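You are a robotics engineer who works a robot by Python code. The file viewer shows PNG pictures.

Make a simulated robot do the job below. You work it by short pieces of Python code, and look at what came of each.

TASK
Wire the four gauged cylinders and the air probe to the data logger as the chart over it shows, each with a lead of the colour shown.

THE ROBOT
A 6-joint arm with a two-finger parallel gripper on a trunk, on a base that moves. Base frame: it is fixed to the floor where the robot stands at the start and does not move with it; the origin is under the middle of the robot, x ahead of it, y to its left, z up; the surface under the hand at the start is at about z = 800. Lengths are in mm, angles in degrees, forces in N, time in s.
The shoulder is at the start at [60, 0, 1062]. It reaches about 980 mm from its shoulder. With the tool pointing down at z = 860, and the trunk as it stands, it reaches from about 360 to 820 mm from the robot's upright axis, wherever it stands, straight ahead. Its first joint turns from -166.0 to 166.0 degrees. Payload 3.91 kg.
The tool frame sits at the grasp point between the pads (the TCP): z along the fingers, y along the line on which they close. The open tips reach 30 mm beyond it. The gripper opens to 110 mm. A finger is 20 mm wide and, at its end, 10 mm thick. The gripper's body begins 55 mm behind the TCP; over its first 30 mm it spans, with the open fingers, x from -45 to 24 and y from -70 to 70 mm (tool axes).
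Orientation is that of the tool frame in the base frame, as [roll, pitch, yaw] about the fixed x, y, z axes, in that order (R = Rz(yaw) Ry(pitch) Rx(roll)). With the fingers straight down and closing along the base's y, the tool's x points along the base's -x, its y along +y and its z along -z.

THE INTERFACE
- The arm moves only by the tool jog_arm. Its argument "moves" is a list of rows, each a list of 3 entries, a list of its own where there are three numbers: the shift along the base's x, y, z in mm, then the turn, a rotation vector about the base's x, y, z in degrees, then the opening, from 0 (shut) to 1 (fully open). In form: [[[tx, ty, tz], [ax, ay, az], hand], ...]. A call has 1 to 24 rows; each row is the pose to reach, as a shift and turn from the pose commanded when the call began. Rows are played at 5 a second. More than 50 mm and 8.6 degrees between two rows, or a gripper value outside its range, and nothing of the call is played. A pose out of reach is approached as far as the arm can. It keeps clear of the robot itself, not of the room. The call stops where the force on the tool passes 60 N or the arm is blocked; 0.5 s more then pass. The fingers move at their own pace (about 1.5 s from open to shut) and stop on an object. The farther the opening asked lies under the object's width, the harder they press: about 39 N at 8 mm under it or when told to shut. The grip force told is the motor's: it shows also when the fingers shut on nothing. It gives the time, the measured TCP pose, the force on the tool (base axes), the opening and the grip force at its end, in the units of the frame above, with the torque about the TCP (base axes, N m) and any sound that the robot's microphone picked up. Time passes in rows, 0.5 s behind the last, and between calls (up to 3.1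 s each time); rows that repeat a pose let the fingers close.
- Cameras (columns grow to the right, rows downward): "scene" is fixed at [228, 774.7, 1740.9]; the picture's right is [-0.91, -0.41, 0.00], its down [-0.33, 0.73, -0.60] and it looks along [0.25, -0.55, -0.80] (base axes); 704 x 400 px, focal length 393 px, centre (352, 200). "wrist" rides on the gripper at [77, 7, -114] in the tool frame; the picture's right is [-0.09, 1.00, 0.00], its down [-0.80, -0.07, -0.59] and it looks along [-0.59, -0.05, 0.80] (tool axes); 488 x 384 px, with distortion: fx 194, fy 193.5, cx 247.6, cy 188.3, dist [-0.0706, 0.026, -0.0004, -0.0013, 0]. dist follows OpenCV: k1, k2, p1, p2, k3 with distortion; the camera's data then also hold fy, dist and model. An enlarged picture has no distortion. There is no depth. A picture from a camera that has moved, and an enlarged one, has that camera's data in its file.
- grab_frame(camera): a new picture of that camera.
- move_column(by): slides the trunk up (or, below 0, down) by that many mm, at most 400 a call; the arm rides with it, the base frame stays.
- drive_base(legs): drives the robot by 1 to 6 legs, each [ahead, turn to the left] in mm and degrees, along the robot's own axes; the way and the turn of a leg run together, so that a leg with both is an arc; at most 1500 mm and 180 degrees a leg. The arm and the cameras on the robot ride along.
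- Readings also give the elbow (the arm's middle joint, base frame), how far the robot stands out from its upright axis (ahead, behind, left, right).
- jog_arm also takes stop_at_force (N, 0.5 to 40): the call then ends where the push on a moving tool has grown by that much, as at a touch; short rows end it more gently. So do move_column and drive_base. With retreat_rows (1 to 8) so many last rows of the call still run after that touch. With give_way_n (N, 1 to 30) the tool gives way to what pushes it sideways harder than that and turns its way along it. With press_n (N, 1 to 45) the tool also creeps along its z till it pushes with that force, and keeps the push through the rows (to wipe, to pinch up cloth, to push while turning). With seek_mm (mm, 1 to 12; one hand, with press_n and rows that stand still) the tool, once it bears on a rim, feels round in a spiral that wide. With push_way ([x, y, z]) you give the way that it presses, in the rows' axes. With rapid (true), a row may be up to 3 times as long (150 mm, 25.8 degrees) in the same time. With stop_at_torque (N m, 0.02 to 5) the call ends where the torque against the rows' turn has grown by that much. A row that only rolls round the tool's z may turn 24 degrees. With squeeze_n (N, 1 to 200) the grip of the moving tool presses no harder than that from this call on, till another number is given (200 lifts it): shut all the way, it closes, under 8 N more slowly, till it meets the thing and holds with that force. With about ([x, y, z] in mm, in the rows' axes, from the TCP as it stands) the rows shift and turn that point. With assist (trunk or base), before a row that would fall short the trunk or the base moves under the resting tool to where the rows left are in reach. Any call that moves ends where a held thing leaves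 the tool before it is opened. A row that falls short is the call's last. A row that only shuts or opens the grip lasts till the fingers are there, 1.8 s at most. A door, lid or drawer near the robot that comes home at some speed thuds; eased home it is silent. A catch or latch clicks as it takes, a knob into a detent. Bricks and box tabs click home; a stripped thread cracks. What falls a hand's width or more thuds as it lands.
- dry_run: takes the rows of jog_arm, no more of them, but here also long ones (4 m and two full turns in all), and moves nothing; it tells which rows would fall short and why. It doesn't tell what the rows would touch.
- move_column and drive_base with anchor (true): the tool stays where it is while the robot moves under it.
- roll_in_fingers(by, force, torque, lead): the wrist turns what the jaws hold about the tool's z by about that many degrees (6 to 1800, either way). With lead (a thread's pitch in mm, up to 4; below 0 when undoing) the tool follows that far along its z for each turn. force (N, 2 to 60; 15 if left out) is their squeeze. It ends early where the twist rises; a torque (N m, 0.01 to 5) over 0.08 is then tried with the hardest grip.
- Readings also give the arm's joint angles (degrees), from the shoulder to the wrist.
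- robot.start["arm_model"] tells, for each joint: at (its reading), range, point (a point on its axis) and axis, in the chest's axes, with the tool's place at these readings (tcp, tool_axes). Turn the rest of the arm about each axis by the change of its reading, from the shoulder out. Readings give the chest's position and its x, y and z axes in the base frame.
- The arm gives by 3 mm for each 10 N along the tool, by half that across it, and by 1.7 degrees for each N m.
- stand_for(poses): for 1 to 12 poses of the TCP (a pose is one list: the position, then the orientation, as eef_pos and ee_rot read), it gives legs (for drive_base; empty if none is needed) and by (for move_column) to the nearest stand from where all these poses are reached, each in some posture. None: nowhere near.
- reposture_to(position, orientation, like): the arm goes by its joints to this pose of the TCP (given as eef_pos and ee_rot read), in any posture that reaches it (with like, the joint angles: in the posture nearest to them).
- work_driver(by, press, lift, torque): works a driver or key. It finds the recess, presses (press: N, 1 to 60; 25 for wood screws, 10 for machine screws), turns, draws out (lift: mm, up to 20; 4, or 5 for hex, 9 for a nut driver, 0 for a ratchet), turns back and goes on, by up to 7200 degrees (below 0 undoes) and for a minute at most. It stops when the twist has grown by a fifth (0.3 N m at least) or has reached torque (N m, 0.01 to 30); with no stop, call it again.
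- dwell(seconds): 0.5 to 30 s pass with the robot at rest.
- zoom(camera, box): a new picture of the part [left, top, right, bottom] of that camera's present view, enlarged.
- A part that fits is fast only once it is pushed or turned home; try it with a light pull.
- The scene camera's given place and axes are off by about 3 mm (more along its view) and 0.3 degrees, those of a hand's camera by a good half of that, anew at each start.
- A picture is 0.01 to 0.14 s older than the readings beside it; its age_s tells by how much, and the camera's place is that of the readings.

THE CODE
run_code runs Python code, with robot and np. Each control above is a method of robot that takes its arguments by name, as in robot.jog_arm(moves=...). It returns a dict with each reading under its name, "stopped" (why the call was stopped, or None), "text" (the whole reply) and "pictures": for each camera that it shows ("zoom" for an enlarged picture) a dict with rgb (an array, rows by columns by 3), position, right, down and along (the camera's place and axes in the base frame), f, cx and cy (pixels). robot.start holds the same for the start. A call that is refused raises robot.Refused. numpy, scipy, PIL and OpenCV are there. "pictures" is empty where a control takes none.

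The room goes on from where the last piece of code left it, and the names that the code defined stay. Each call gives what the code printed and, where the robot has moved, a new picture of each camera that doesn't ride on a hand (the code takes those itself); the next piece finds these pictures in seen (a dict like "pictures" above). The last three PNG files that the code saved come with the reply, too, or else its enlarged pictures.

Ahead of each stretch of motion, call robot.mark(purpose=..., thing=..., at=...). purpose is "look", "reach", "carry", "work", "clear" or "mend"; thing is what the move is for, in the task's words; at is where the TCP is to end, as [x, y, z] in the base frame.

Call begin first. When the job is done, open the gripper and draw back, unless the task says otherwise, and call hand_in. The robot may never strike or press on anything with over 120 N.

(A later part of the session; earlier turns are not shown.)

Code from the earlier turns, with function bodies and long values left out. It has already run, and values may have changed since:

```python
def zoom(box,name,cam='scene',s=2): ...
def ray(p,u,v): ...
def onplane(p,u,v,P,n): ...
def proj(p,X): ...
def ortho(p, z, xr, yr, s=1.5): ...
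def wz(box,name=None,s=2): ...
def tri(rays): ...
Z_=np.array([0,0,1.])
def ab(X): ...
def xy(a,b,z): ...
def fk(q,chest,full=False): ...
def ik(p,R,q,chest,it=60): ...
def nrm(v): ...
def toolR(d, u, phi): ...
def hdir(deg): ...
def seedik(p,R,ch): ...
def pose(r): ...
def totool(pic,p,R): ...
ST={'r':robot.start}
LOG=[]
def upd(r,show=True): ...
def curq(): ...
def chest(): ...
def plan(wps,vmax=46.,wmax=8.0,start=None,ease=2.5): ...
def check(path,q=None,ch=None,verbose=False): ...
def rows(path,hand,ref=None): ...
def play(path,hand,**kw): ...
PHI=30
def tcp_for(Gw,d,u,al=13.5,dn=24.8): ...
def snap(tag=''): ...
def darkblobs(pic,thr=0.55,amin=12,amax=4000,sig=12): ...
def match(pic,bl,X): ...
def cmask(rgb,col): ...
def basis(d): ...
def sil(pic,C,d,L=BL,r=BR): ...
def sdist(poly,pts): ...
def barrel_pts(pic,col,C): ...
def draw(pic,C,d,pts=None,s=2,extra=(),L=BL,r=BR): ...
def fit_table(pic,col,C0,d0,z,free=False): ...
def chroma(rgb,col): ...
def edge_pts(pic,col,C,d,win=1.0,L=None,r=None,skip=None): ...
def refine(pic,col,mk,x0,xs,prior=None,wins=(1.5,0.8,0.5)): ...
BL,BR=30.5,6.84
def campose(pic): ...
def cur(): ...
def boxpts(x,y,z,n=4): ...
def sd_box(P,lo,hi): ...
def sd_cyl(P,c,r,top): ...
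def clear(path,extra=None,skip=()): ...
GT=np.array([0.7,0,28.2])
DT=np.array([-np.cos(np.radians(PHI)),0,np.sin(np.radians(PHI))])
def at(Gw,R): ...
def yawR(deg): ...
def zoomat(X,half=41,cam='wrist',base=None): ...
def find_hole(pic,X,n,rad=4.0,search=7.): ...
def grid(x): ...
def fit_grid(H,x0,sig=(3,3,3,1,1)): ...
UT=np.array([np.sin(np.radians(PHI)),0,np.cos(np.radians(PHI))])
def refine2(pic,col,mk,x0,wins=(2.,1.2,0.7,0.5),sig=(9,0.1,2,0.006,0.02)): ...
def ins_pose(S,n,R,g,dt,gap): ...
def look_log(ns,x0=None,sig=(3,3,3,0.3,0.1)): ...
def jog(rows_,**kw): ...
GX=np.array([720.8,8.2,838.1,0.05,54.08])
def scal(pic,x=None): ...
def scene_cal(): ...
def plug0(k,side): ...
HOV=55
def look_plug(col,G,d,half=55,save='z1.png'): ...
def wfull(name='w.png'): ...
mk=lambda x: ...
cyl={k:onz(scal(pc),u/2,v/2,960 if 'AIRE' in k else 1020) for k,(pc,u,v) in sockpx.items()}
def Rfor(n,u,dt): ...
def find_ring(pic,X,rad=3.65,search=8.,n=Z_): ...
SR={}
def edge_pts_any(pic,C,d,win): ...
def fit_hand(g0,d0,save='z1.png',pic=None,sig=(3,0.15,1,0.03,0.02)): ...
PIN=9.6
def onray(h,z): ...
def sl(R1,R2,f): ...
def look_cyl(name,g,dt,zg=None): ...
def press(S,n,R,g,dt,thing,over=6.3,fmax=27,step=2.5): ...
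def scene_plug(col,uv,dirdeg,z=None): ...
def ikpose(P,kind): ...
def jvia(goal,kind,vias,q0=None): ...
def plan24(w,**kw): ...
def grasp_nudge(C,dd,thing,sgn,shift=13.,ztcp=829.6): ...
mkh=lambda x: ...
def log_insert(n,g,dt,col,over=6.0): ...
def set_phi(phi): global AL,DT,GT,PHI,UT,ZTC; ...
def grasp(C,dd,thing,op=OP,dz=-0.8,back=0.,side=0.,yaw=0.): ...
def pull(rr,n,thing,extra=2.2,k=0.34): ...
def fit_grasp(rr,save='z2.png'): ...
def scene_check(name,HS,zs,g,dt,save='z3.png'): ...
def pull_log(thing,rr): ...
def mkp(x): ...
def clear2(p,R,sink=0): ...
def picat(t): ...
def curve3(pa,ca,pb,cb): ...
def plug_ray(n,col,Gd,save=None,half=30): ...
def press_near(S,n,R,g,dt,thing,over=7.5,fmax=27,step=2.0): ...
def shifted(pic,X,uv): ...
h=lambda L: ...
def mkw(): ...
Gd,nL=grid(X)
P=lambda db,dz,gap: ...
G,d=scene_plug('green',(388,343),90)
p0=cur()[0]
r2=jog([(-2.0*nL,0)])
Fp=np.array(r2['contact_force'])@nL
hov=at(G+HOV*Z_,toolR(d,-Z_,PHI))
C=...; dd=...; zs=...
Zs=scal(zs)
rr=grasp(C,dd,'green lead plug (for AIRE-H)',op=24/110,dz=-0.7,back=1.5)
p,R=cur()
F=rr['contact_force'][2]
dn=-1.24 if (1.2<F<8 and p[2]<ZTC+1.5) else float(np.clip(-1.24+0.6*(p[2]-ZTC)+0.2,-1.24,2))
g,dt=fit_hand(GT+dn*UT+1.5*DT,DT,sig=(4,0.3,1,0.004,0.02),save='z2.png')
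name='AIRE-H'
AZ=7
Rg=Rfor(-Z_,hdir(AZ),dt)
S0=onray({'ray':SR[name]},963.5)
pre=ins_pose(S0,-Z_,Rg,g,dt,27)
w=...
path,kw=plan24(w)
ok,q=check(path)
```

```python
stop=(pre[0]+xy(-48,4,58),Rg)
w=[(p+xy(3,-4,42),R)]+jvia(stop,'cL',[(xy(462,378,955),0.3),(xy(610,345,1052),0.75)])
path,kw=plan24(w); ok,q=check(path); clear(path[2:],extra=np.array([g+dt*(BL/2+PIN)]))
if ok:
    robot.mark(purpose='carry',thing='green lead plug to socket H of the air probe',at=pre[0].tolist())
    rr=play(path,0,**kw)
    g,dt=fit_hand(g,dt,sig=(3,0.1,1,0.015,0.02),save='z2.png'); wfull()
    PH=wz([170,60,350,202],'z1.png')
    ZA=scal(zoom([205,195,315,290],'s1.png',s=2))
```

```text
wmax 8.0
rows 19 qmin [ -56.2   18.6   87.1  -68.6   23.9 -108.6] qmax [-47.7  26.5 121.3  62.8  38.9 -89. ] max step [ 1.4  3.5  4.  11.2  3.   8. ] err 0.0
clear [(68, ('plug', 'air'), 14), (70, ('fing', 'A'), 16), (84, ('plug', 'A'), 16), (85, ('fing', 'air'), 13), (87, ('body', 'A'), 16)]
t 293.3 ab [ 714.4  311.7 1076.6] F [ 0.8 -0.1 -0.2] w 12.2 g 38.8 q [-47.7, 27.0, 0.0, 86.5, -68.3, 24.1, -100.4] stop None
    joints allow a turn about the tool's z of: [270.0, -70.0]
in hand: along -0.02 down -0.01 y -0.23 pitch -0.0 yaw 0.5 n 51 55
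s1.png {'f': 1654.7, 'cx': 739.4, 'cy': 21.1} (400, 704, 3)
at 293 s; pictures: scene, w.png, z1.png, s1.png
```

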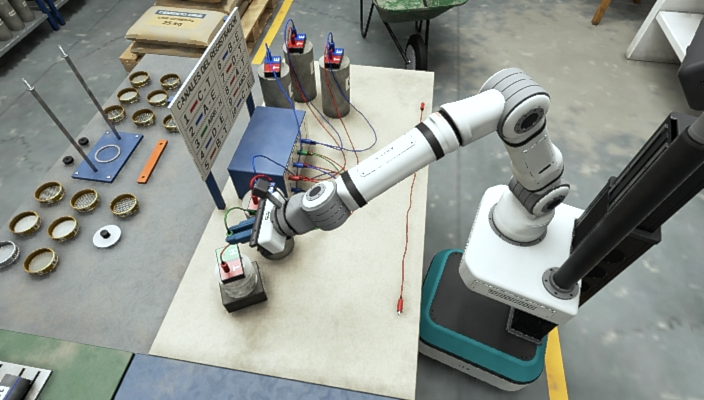

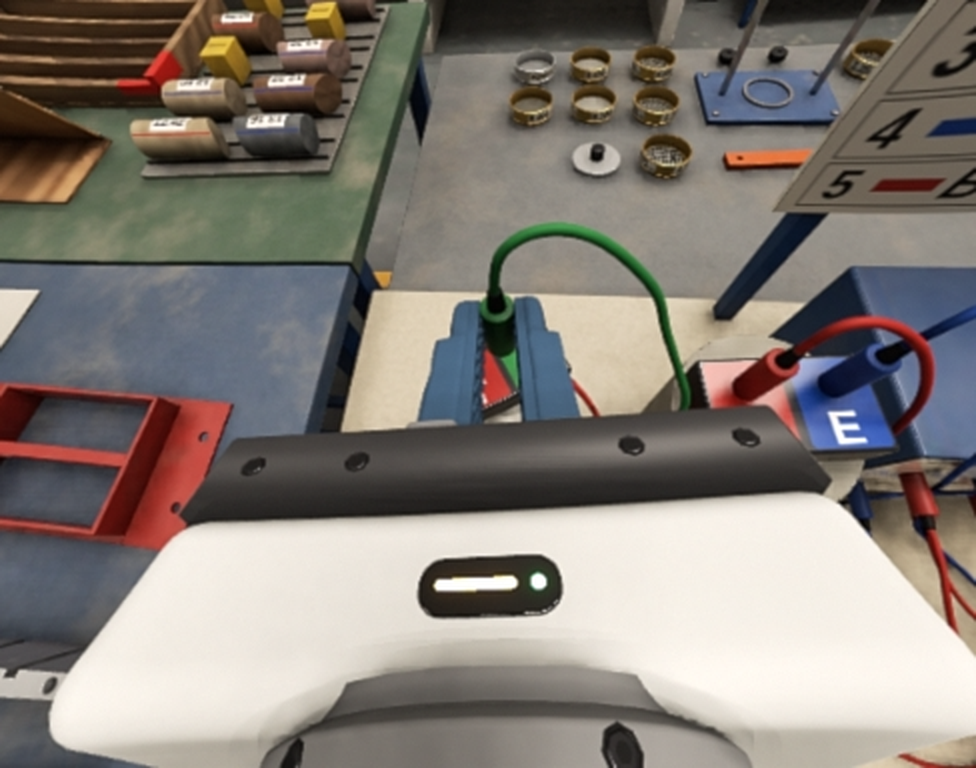

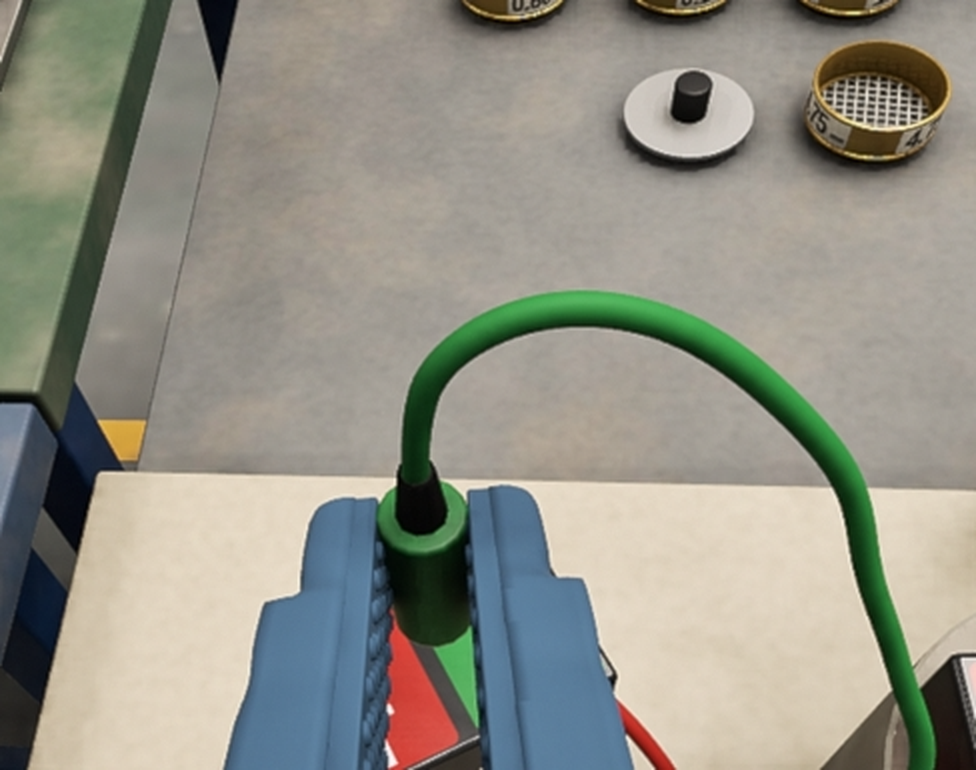

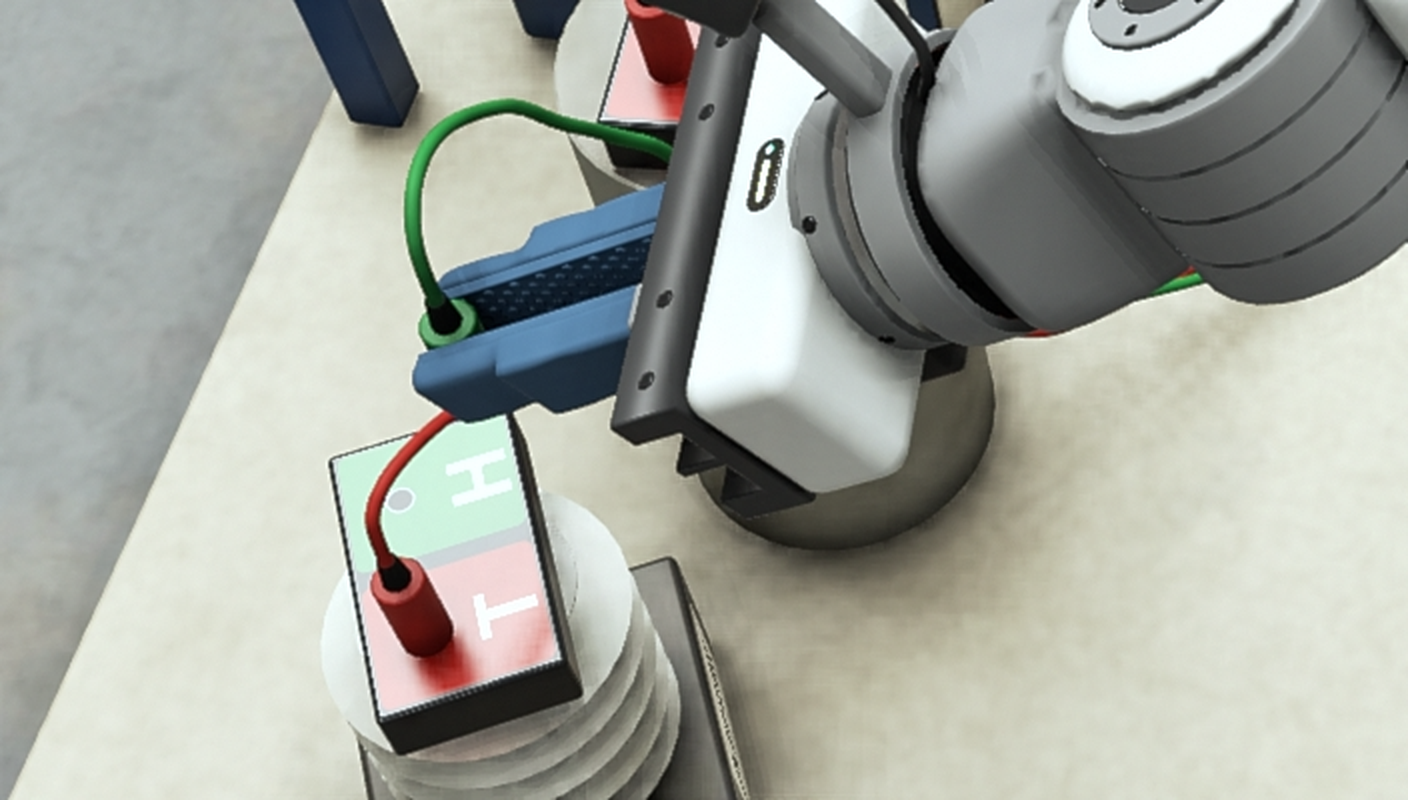

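```python
cs=h([(383,478),(381,462),(387,443),(398,428),(412,414),(428,403),(445,395),(463,389),(480,387),(520,391),(600,385),(675,378)])
o=curve3(PH,h([(622,708),(645,738),(664,765)]),Zs,cs)
cur(); o=curve3(ST['pic'],h([(575,383),(588,398),(597,412)]),Zs,cs)
p,R=cur(); print('tip',ab(p+R@(g+dt*(BL/2+PIN))))
# hidden part must lie behind plug: where would the scene rays project for various heights
for uv_ in cs[2:6]:
    r_=ray(Zs,*uv_); print([(z_,ab(r_[0]+r_[1]*(z_-r_[0][2])/r_[1][2]).round().tolist(),((proj(PH,r_[0]+r_[1]*(z_-r_[0][2])/r_[1][2])[0]+.5)*2).round().tolist()) for z_ in (1035,1025,1015,1005)])
```

```text
(310.75, 353.75) [744.4 274.2 991. ] [0.0, 0.0] 184
(322.25, 368.75) [739.6 268.5 985.8] [0.1, 0.1] 203
(331.75, 382.25) [735.3 263.5 980. ] [0.0, 0.0] 219
(287.25, 191.25) [743.4 273.4 990.6] [0.1, 0.1] 187
(293.75, 198.75) [738.1 264.4 980.6] [0.0, 0.0] 213
(298.25, 205.75) [733.  257.3 969.5] [0.2, 0.2] 226
tip [ 737.5  312.7 1036.7]
[(1035, [754.0, 339.0, 1035.0], [311.0, 559.0]), (1025, [759.0, 334.0, 1025.0], [346.0, 565.0]), (1015, [764.0, 329.0, 1015.0], [377.0, 571.0]), (1005, [768.0, 324.0, 1005.0], [406.0, 577.0])]
[(1035, [752.0, 328.0, 1035.0], [362.0, 573.0]), (1025, [756.0, 323.0, 1025.0], [396.0, 579.0]), (1015, [761.0, 318.0, 1015.0], [426.0, 584.0]), (1005, [765.0, 313.0, 1005.0], [453.0, 589.0])]
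[(1035, [747.0, 318.0, 1035.0], [413.0, 596.0]), (1025, [752.0, 313.0, 1025.0], [445.0, 601.0]), (1015, [756.0, 308.0, 1015.0], [474.0, 606.0]), (1005, [761.0, 302.0, 1005.0], [500.0, 610.0])]
[(1035, [740.0, 310.0, 1035.0], [456.0, 628.0]), (1025, [745.0, 304.0, 1025.0], [486.0, 632.0]), (1015, [749.0, 299.0, 1015.0], [514.0, 636.0]), (1005, [754.0, 294.0, 1005.0], [539.0, 640.0])]
at 293 s; pictures: none, as the robot has not moved
```

```python
Rg=Rfor(-Z_,hdir(AZ),dt); pre=ins_pose(S0,-Z_,Rg,g,dt,26)
path=plan([(pre[0]+xy(-14,1,53),Rg),(pre[0]+xy(0,0,32),Rg),pre],vmax=20,ease=2)
for pp,RR in path: print('tip',ab(pp+RR@(g+dt*(BL/2+PIN))))
robot.mark(purpose='carry',thing='green lead plug to socket H of the air probe',at=pre[0].tolist())
rr=play(path,0)
g,dt=fit_hand(g,dt,sig=(3,0.1,1,0.015,0.02),save='z2.png')
ZA=scal(zoom([200,225,280,285],'s1.png',s=2))
HS=look_cyl(name,g,dt)
if name in HS: scene_check(name,HS,(962,964,966),g,dt)
```

```text
tip [ 744.1  312.1 1036.6]
tip [ 758.9  310.7 1035.1]
tip [ 774.   309.4 1029.1]
tip [ 782.1  308.8 1014.8]
tip [782.5 308.8 998.2]
tip [782.5 308.8 984.9]
tip [782.5 308.8 979.9]
t 295.0 ab [ 756.6  307.  1022.5] F [-0.8 -0.1  0.3] w 12.2 g 39.1 q [-44.9, 34.3, 0.0, 83.5, -79.0, 19.6, -90.0] stop None
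    joints allow a turn about the tool's z of: [260.0, -80.0]
in hand: along -0.02 down -0.00 y -0.05 pitch -0.2 yaw -0.1 n 52 57
s1.png {'f': 2620.0, 'cx': 1098.7, 'cy': -166.7} (400, 704, 3)
AIRE-H [783.3 305.  961.9] r 3.6 inl 1.0 con 39 tri [785.7 305.4 956.6] [0.1, 0.1]
AIRE-T [-24567.6   -914.2    961.9] r 25367.19 inl 0 con 2 tri [ 708.6  347.  1118.8] [61.8, 61.8]
962 pin-socket [-3.3  1.8 18.5]
964 pin-socket [-2.3  2.  16.5]
966 pin-socket [-1.4  2.2 14.5]
at 295 s; pictures: scene, z2.png, s1.png, z3.png
```

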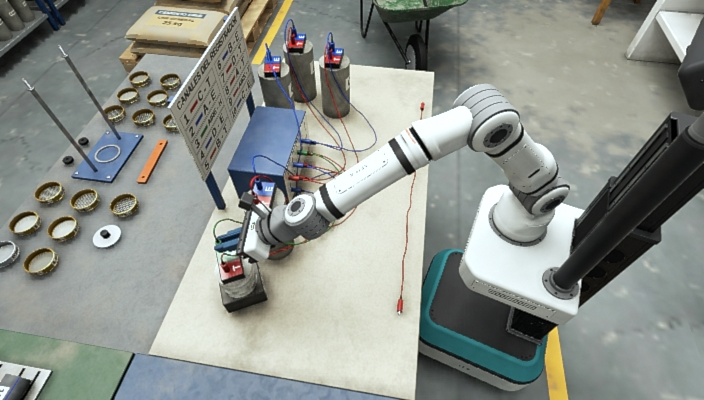

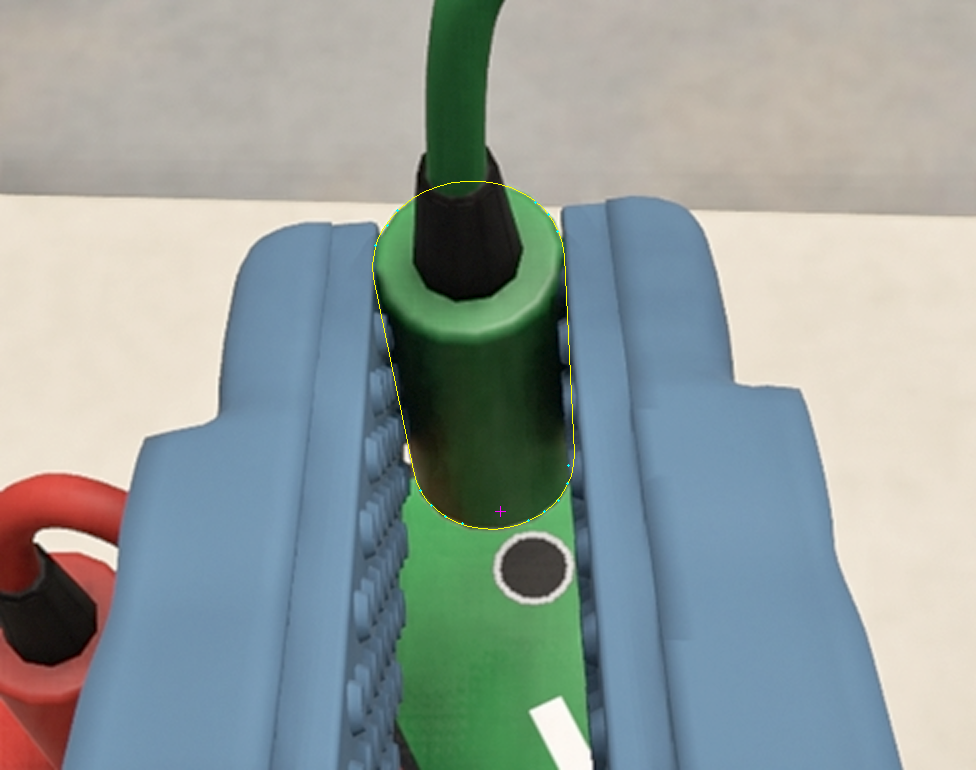

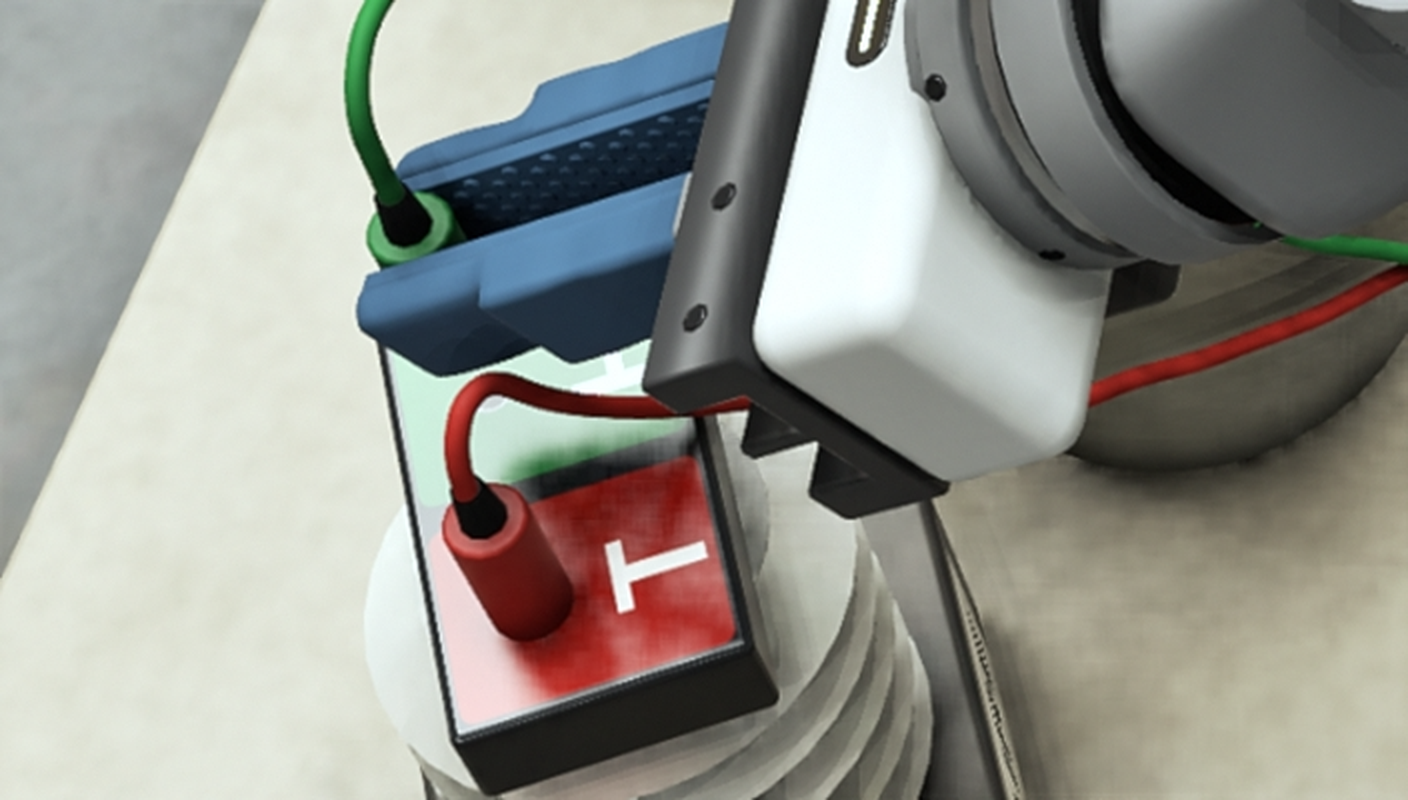

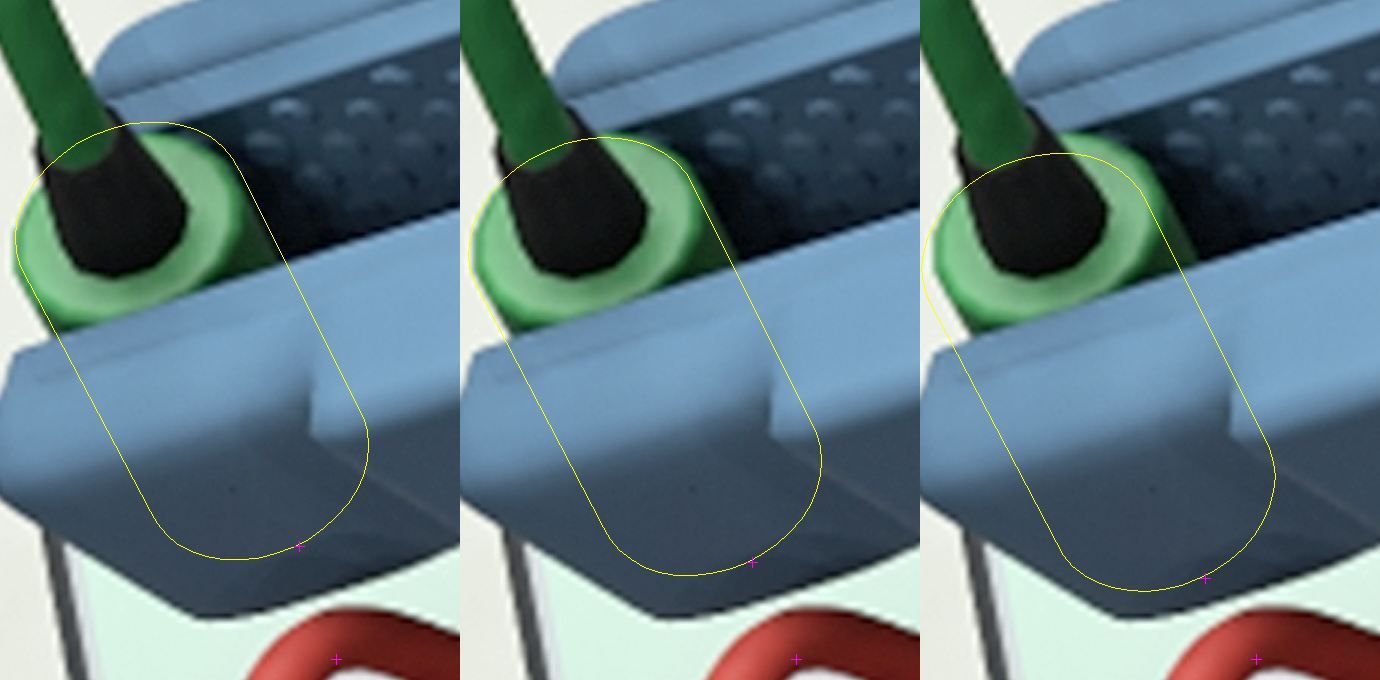

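```python
Rg=Rfor(-Z_,hdir(AZ),dt)
rr=press(onray(HS[name],963.1),-Z_,Rg,g,dt,'green lead plug into socket H of the air probe',over=13.5)
if rr['snap']: r2=pull(rr,-Z_,'green plug in AIRE-H',extra=3.6,k=rr['k'])
wfull(); ZA=scal(zoom([200,225,280,285],'s1.png',s=2))
G,d=scene_plug('red',(400,304),90)
```

```text
gap 26.9 lat [ 2.8 -1.7  0. ] turn [-0.2  0.  -0.3]
t 298.4 ab [758.  304.2 995. ] F [-0.8 -2.6 21.2] w 12.2 g 39.2 q [-44.9, 36.6, 0.0, 85.3, -93.6, 20.1, -74.6] stop None
    joints allow a turn about the tool's z of: [250.0, -90.0] | heard: snap
at [-1.2  1.3 -1.1] snap True k 0.58
t 299.2 ab [760.1 304.3 994.5] F [ 0.  -3.4 -4.1] w 12.2 g 38.9 q [-44.8, 36.3, 0.0, 84.4, -86.0, 20.0, -82.3] stop None
    joints allow a turn about the tool's z of: [250.0, -90.0]
pull force 4.1
s1.png {'f': 2620.0, 'cx': 1098.7, 'cy': -166.7} (400, 704, 3)
scene plug [371.5 299.9 807.3] dir 89 e 0.26
at 299 s; pictures: scene, w.png, s1.png
```

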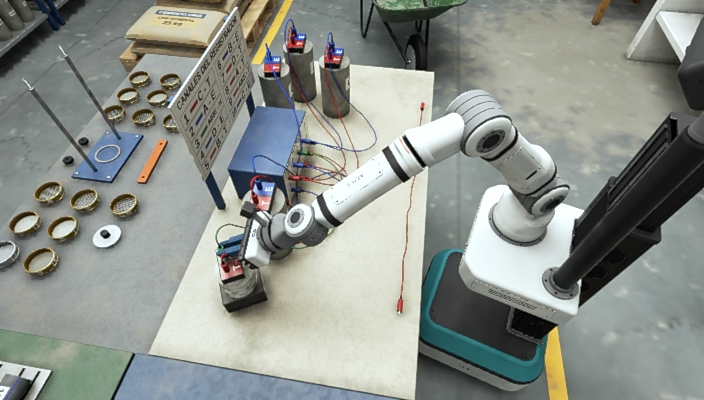

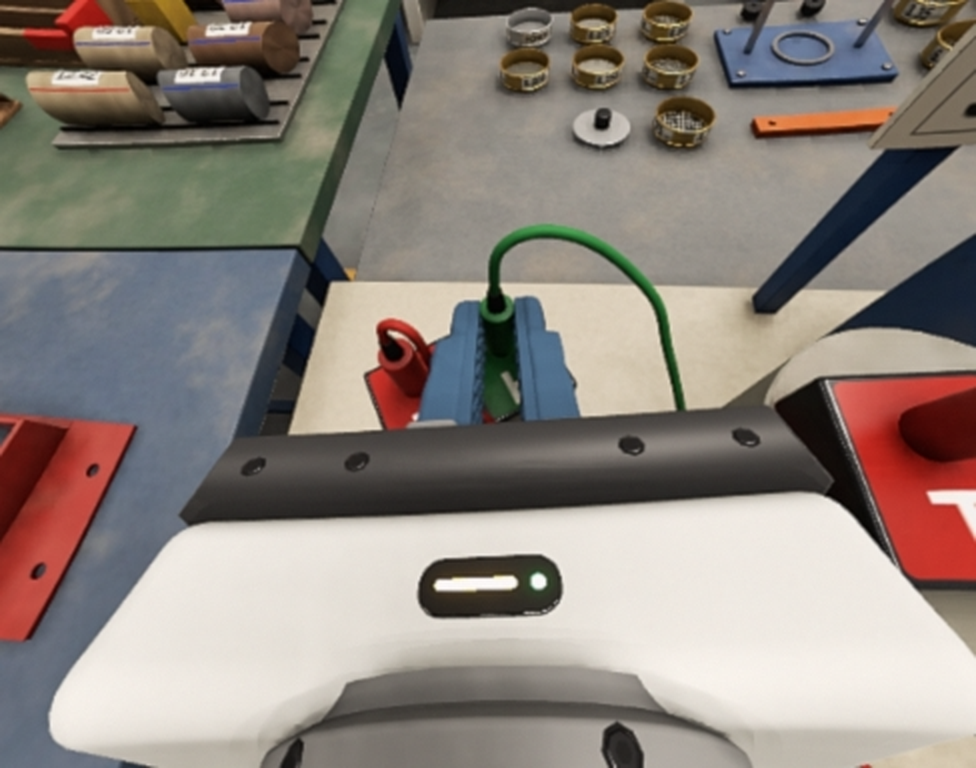

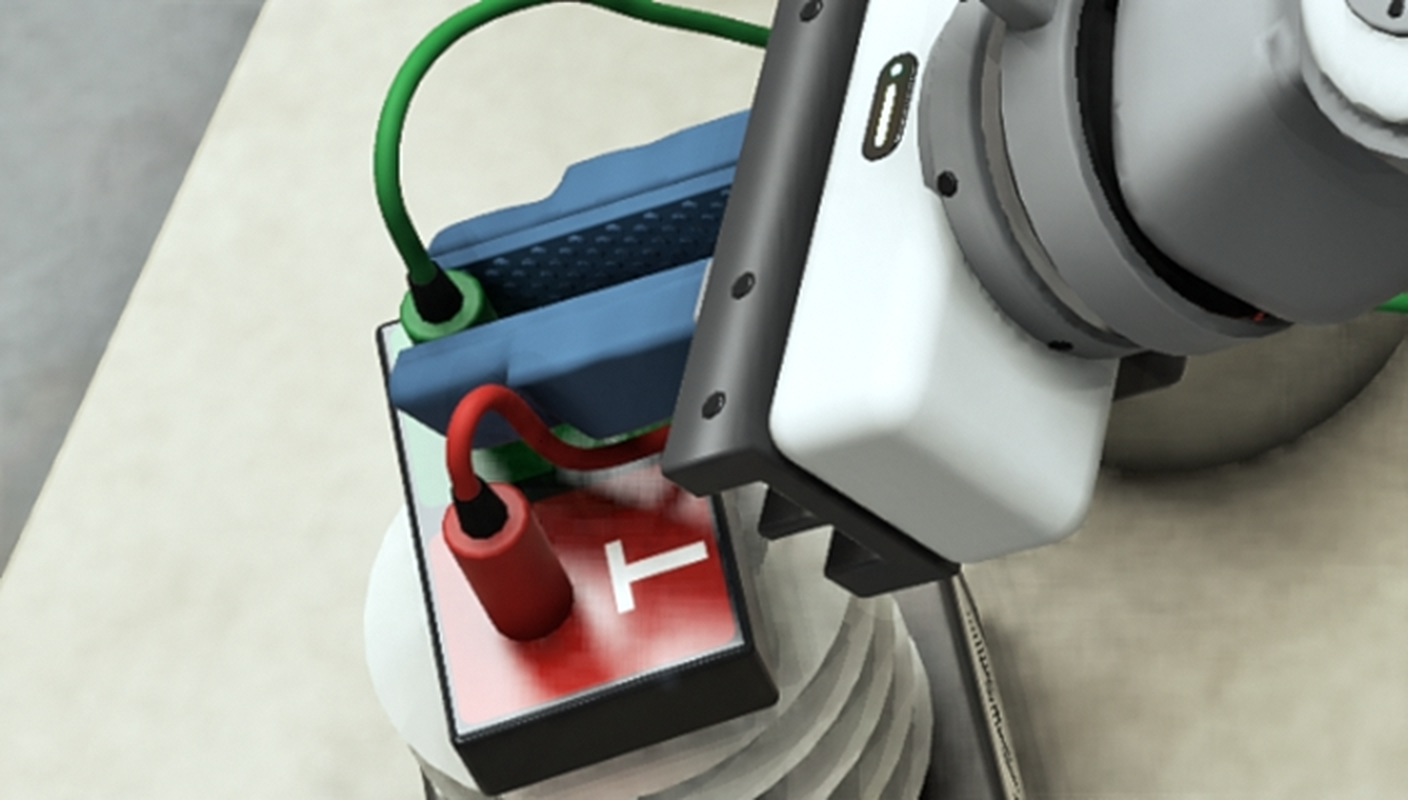

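```python
hov=at(G+HOV*Z_,toolR(d,-Z_,PHI))
p,R=cur()
def mkw(): return [(p+xy(-34,-3,34),R)]+jvia(hov,'L',[(xy(630,318,1045),0.25),(xy(430,298,955),0.78)])
w=mkw()
path,kw=plan24(w); ok,q=check(path); clear(path[1:]); print(ab(hov[0]),kw)
if ok:
    robot.mark(purpose='clear',thing='green plug in AIRE-H',at=w[0][0].tolist())
    jog([((0,0,0),20/110)])
    robot.mark(purpose='reach',thing='red lead plug (channel 5)',at=hov[0].tolist())
    path,kw=plan24(w); H_=[20/110]*3+[24/110]*(len(path)-3); rr=play(path,H_,**kw)
    C,dd=look_plug('red',G,d); wfull()
    zs=zoom([200,100,420,320],'s1.png',s=2)
```

```text
wmax 8.0
rows 19 qmin [ -53.8   10.1   84.4  -86.    20.  -102.8] qmax [-44.8  36.3 131.6  54.6  42.9 -82.3] max step [ 2.5  4.2  4.5 13.2  3.7  5.4] err 0.0
clear [(40, ('body', 'A'), 0), (40, ('fing', 'air'), 0), (46, ('fing', 'A'), 0), (74, ('box', 'A'), 0), (87, ('body', 'air'), 0)]
[371.3 286.4 886.8] {}
t 300.4 ab [760.3 304.  994.6] F [ 0.7 -1.   0.7] w 19.9 g 0.0 q [-44.8, 36.4, 0.0, 84.4, -85.9, 19.9, -82.3] stop None
    mean force: [0.07, -0.49, 0.66] | joints allow a turn about the tool's z of: [250.0, -90.0]
wmax 8.0
t 304.7 ab [371.5 287.7 887.5] F [-0.1  0.9  0. ] w 23.9 g 0.0 q [-48.2, 11.6, 0.0, 131.3, 53.4, 30.4, -101.7] stop None
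    joints allow a turn about the tool's z of: [270.0, -70.0]
plug [370.4 297.2 807.3] moved [-1.1 -2.7  0. ] dir 89.0 e 0.047 141
s1.png {'f': 714.5, 'cx': 428.4, 'cy': 181.8} (400, 704, 3)
at 305 s; pictures: scene, z1.png, w.png, s1.png
```

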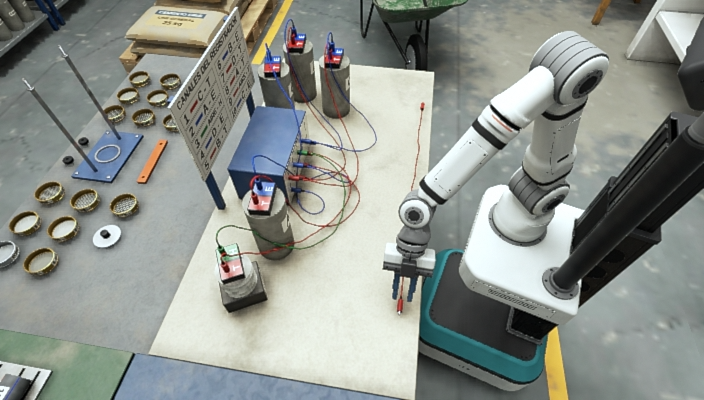

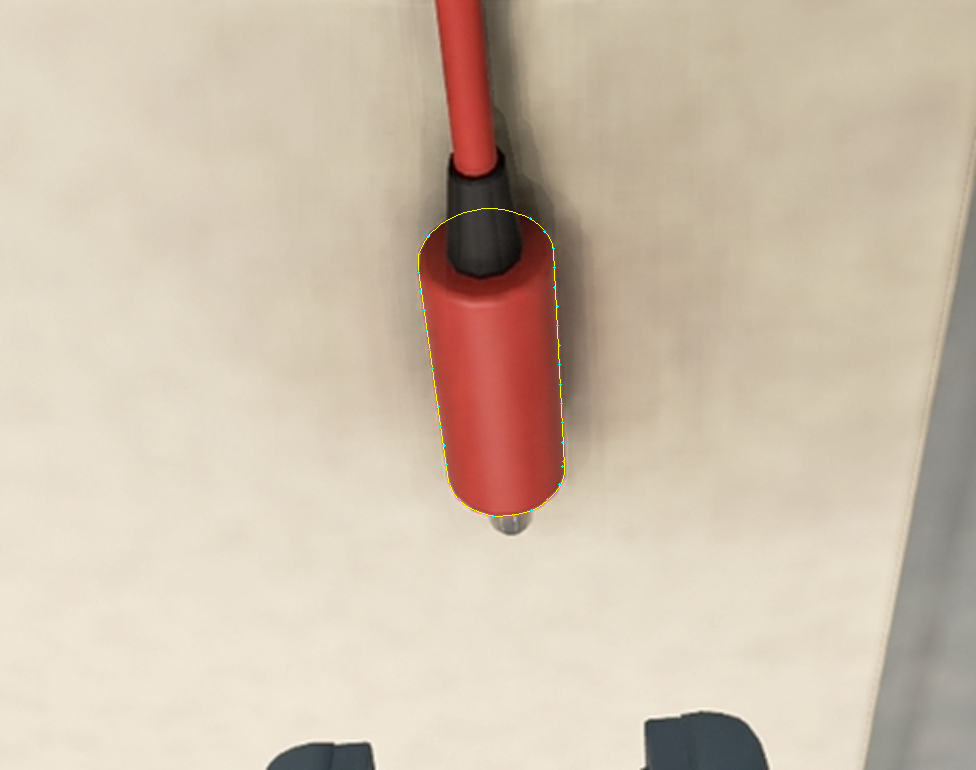

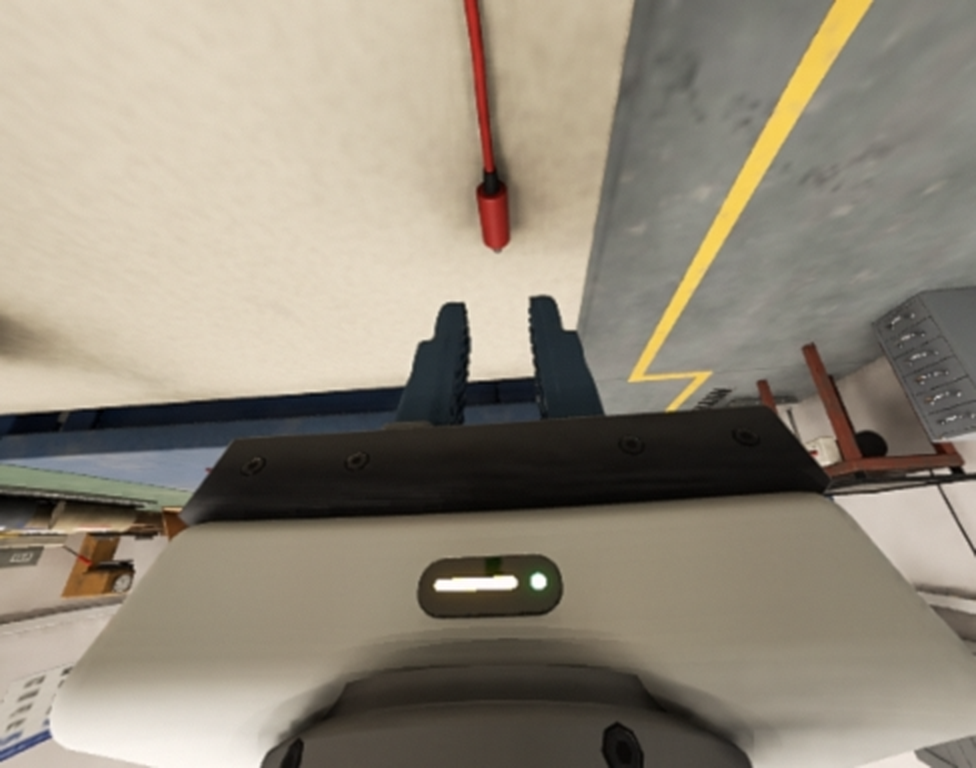

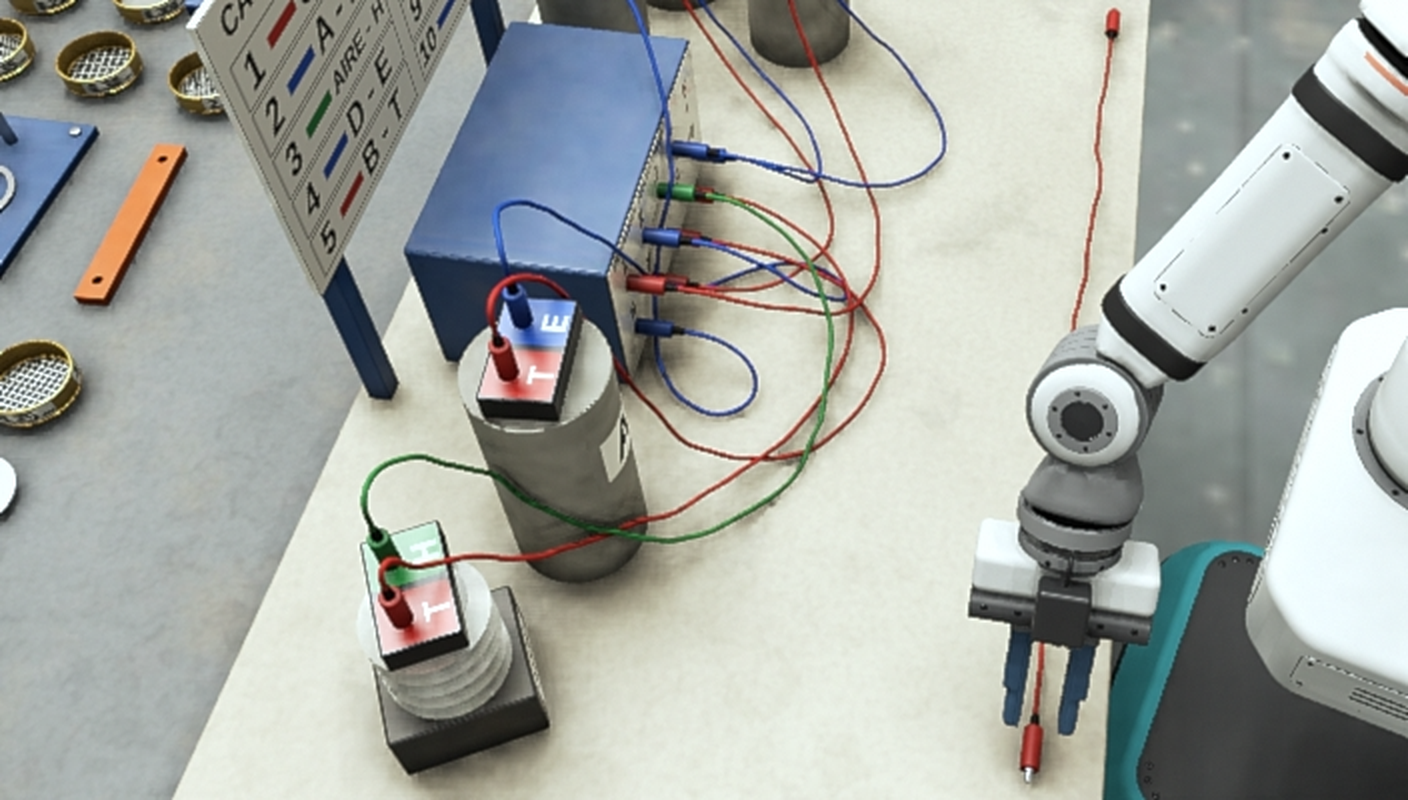

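```python
rr=grasp(C,dd,'red lead plug (channel 5)',op=24/110,dz=-0.7,back=0.5)
g,dt=fit_grasp(rr,save='z3.png')
Gd,nL=grid(GX); RL=Rfor(nL,-Z_,dt)
pre=ins_pose(Gd[5],nL,RL,g,dt,29)
p,R=cur()
w=[(p+xy(10,-8,40),R),(xy(455,190,930),yawR(66)),(xy(558,-20,968),yawR(32)),(xy(632,-170,958),yawR(6)),pre]
path,kw=plan24(w); ok,q=check(path); clear(path); print(ab(pre[0]),kw,ok)
```

```text
clear [(66, ('body', 'table'), 0), (66, ('cam', 'table'), 0), (98, ('box', 'table'), 0), (107, ('wrist', 'table'), 0), (266, ('body', 'A'), 0)]
t 307.0 ab [370.4 282.3 831.5] F [-0.2 -0.1 -0.3] w 12.7 g 38.9 q [-47.1, 18.8, 0.0, 134.3, 71.7, 26.6, -122.7] stop None
    joints allow a turn about the tool's z of: [290.0, -50.0]
grasp off [-0.1 -1.   0.3]
F -0.3 h -0.4 dn -1.24
in hand: along 0.62 down 0.24 y -0.14 pitch 0.2 yaw 0.1 n 48 56
wmax 8.0
rows 17 qmin [ -47.1    6.1  101.2   23.4   24.7 -122.7] qmax [  4.3  27.2 134.3  71.7  33.7 -38.3] max step [5.  4.6 4.6 9.  3.1 8.8] err 0.0
clear [(33, ('fing', 'logger'), 16), (71, ('body', 'logger'), 16), (73, ('box', 'logger'), 16), (79, ('body', 'table'), 0), (79, ('cam', 'table'), 0)]
[ 661.7 -191.7  915.7] {} True
at 307 s; pictures: scene, z3.png
```

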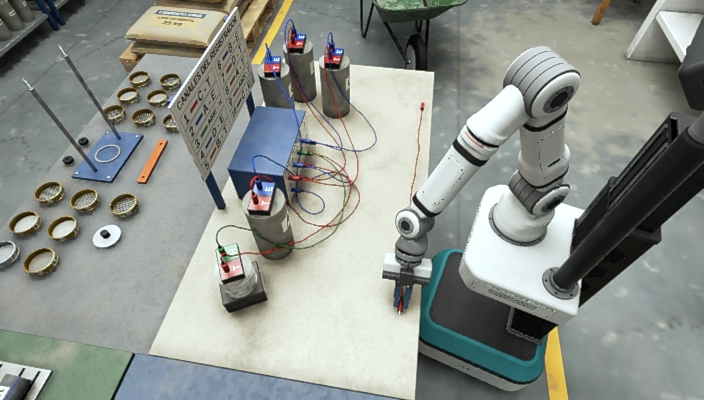

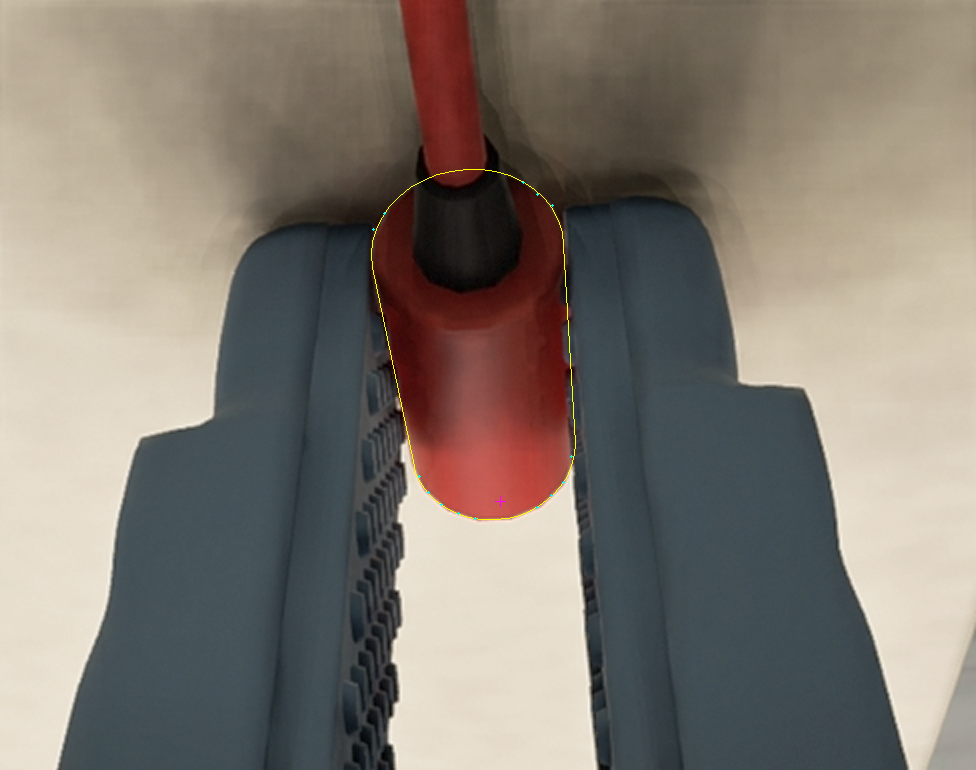

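```python
robot.mark(purpose='carry',thing='red lead plug to logger channel 5',at=pre[0].tolist())
rr=play(path,0,**kw)
g,dt=fit_hand(g,dt,sig=(3,0.1,1,0.015,0.02),save='z2.png'); wfull()
X=look_log([5],sig=(2,3,2,0.1,0.03))
zs=zoom([270,60,440,240],'s1.png',s=2)
```

```text
t 310.8 ab [ 660.9 -191.7  918.2] F [0.4 0.3 0.2] w 12.6 g 38.7 q [4.4, 27.0, 0.0, 101.3, 23.5, 24.8, -38.4] stop None
    joints allow a turn about the tool's z of: [210.0, -130.0]
in hand: along 0.18 down 0.00 y 0.03 pitch 0.7 yaw 0.2 n 50 58
holes [5]
grid [721.04, 7.55, 838.64, 0.05, 54.08] rms 0.00
s1.png {'f': 873.3, 'cx': 345.3, 'cy': 311.1} (400, 704, 3)
at 311 s; pictures: scene, z2.png, w.png, s1.png
```

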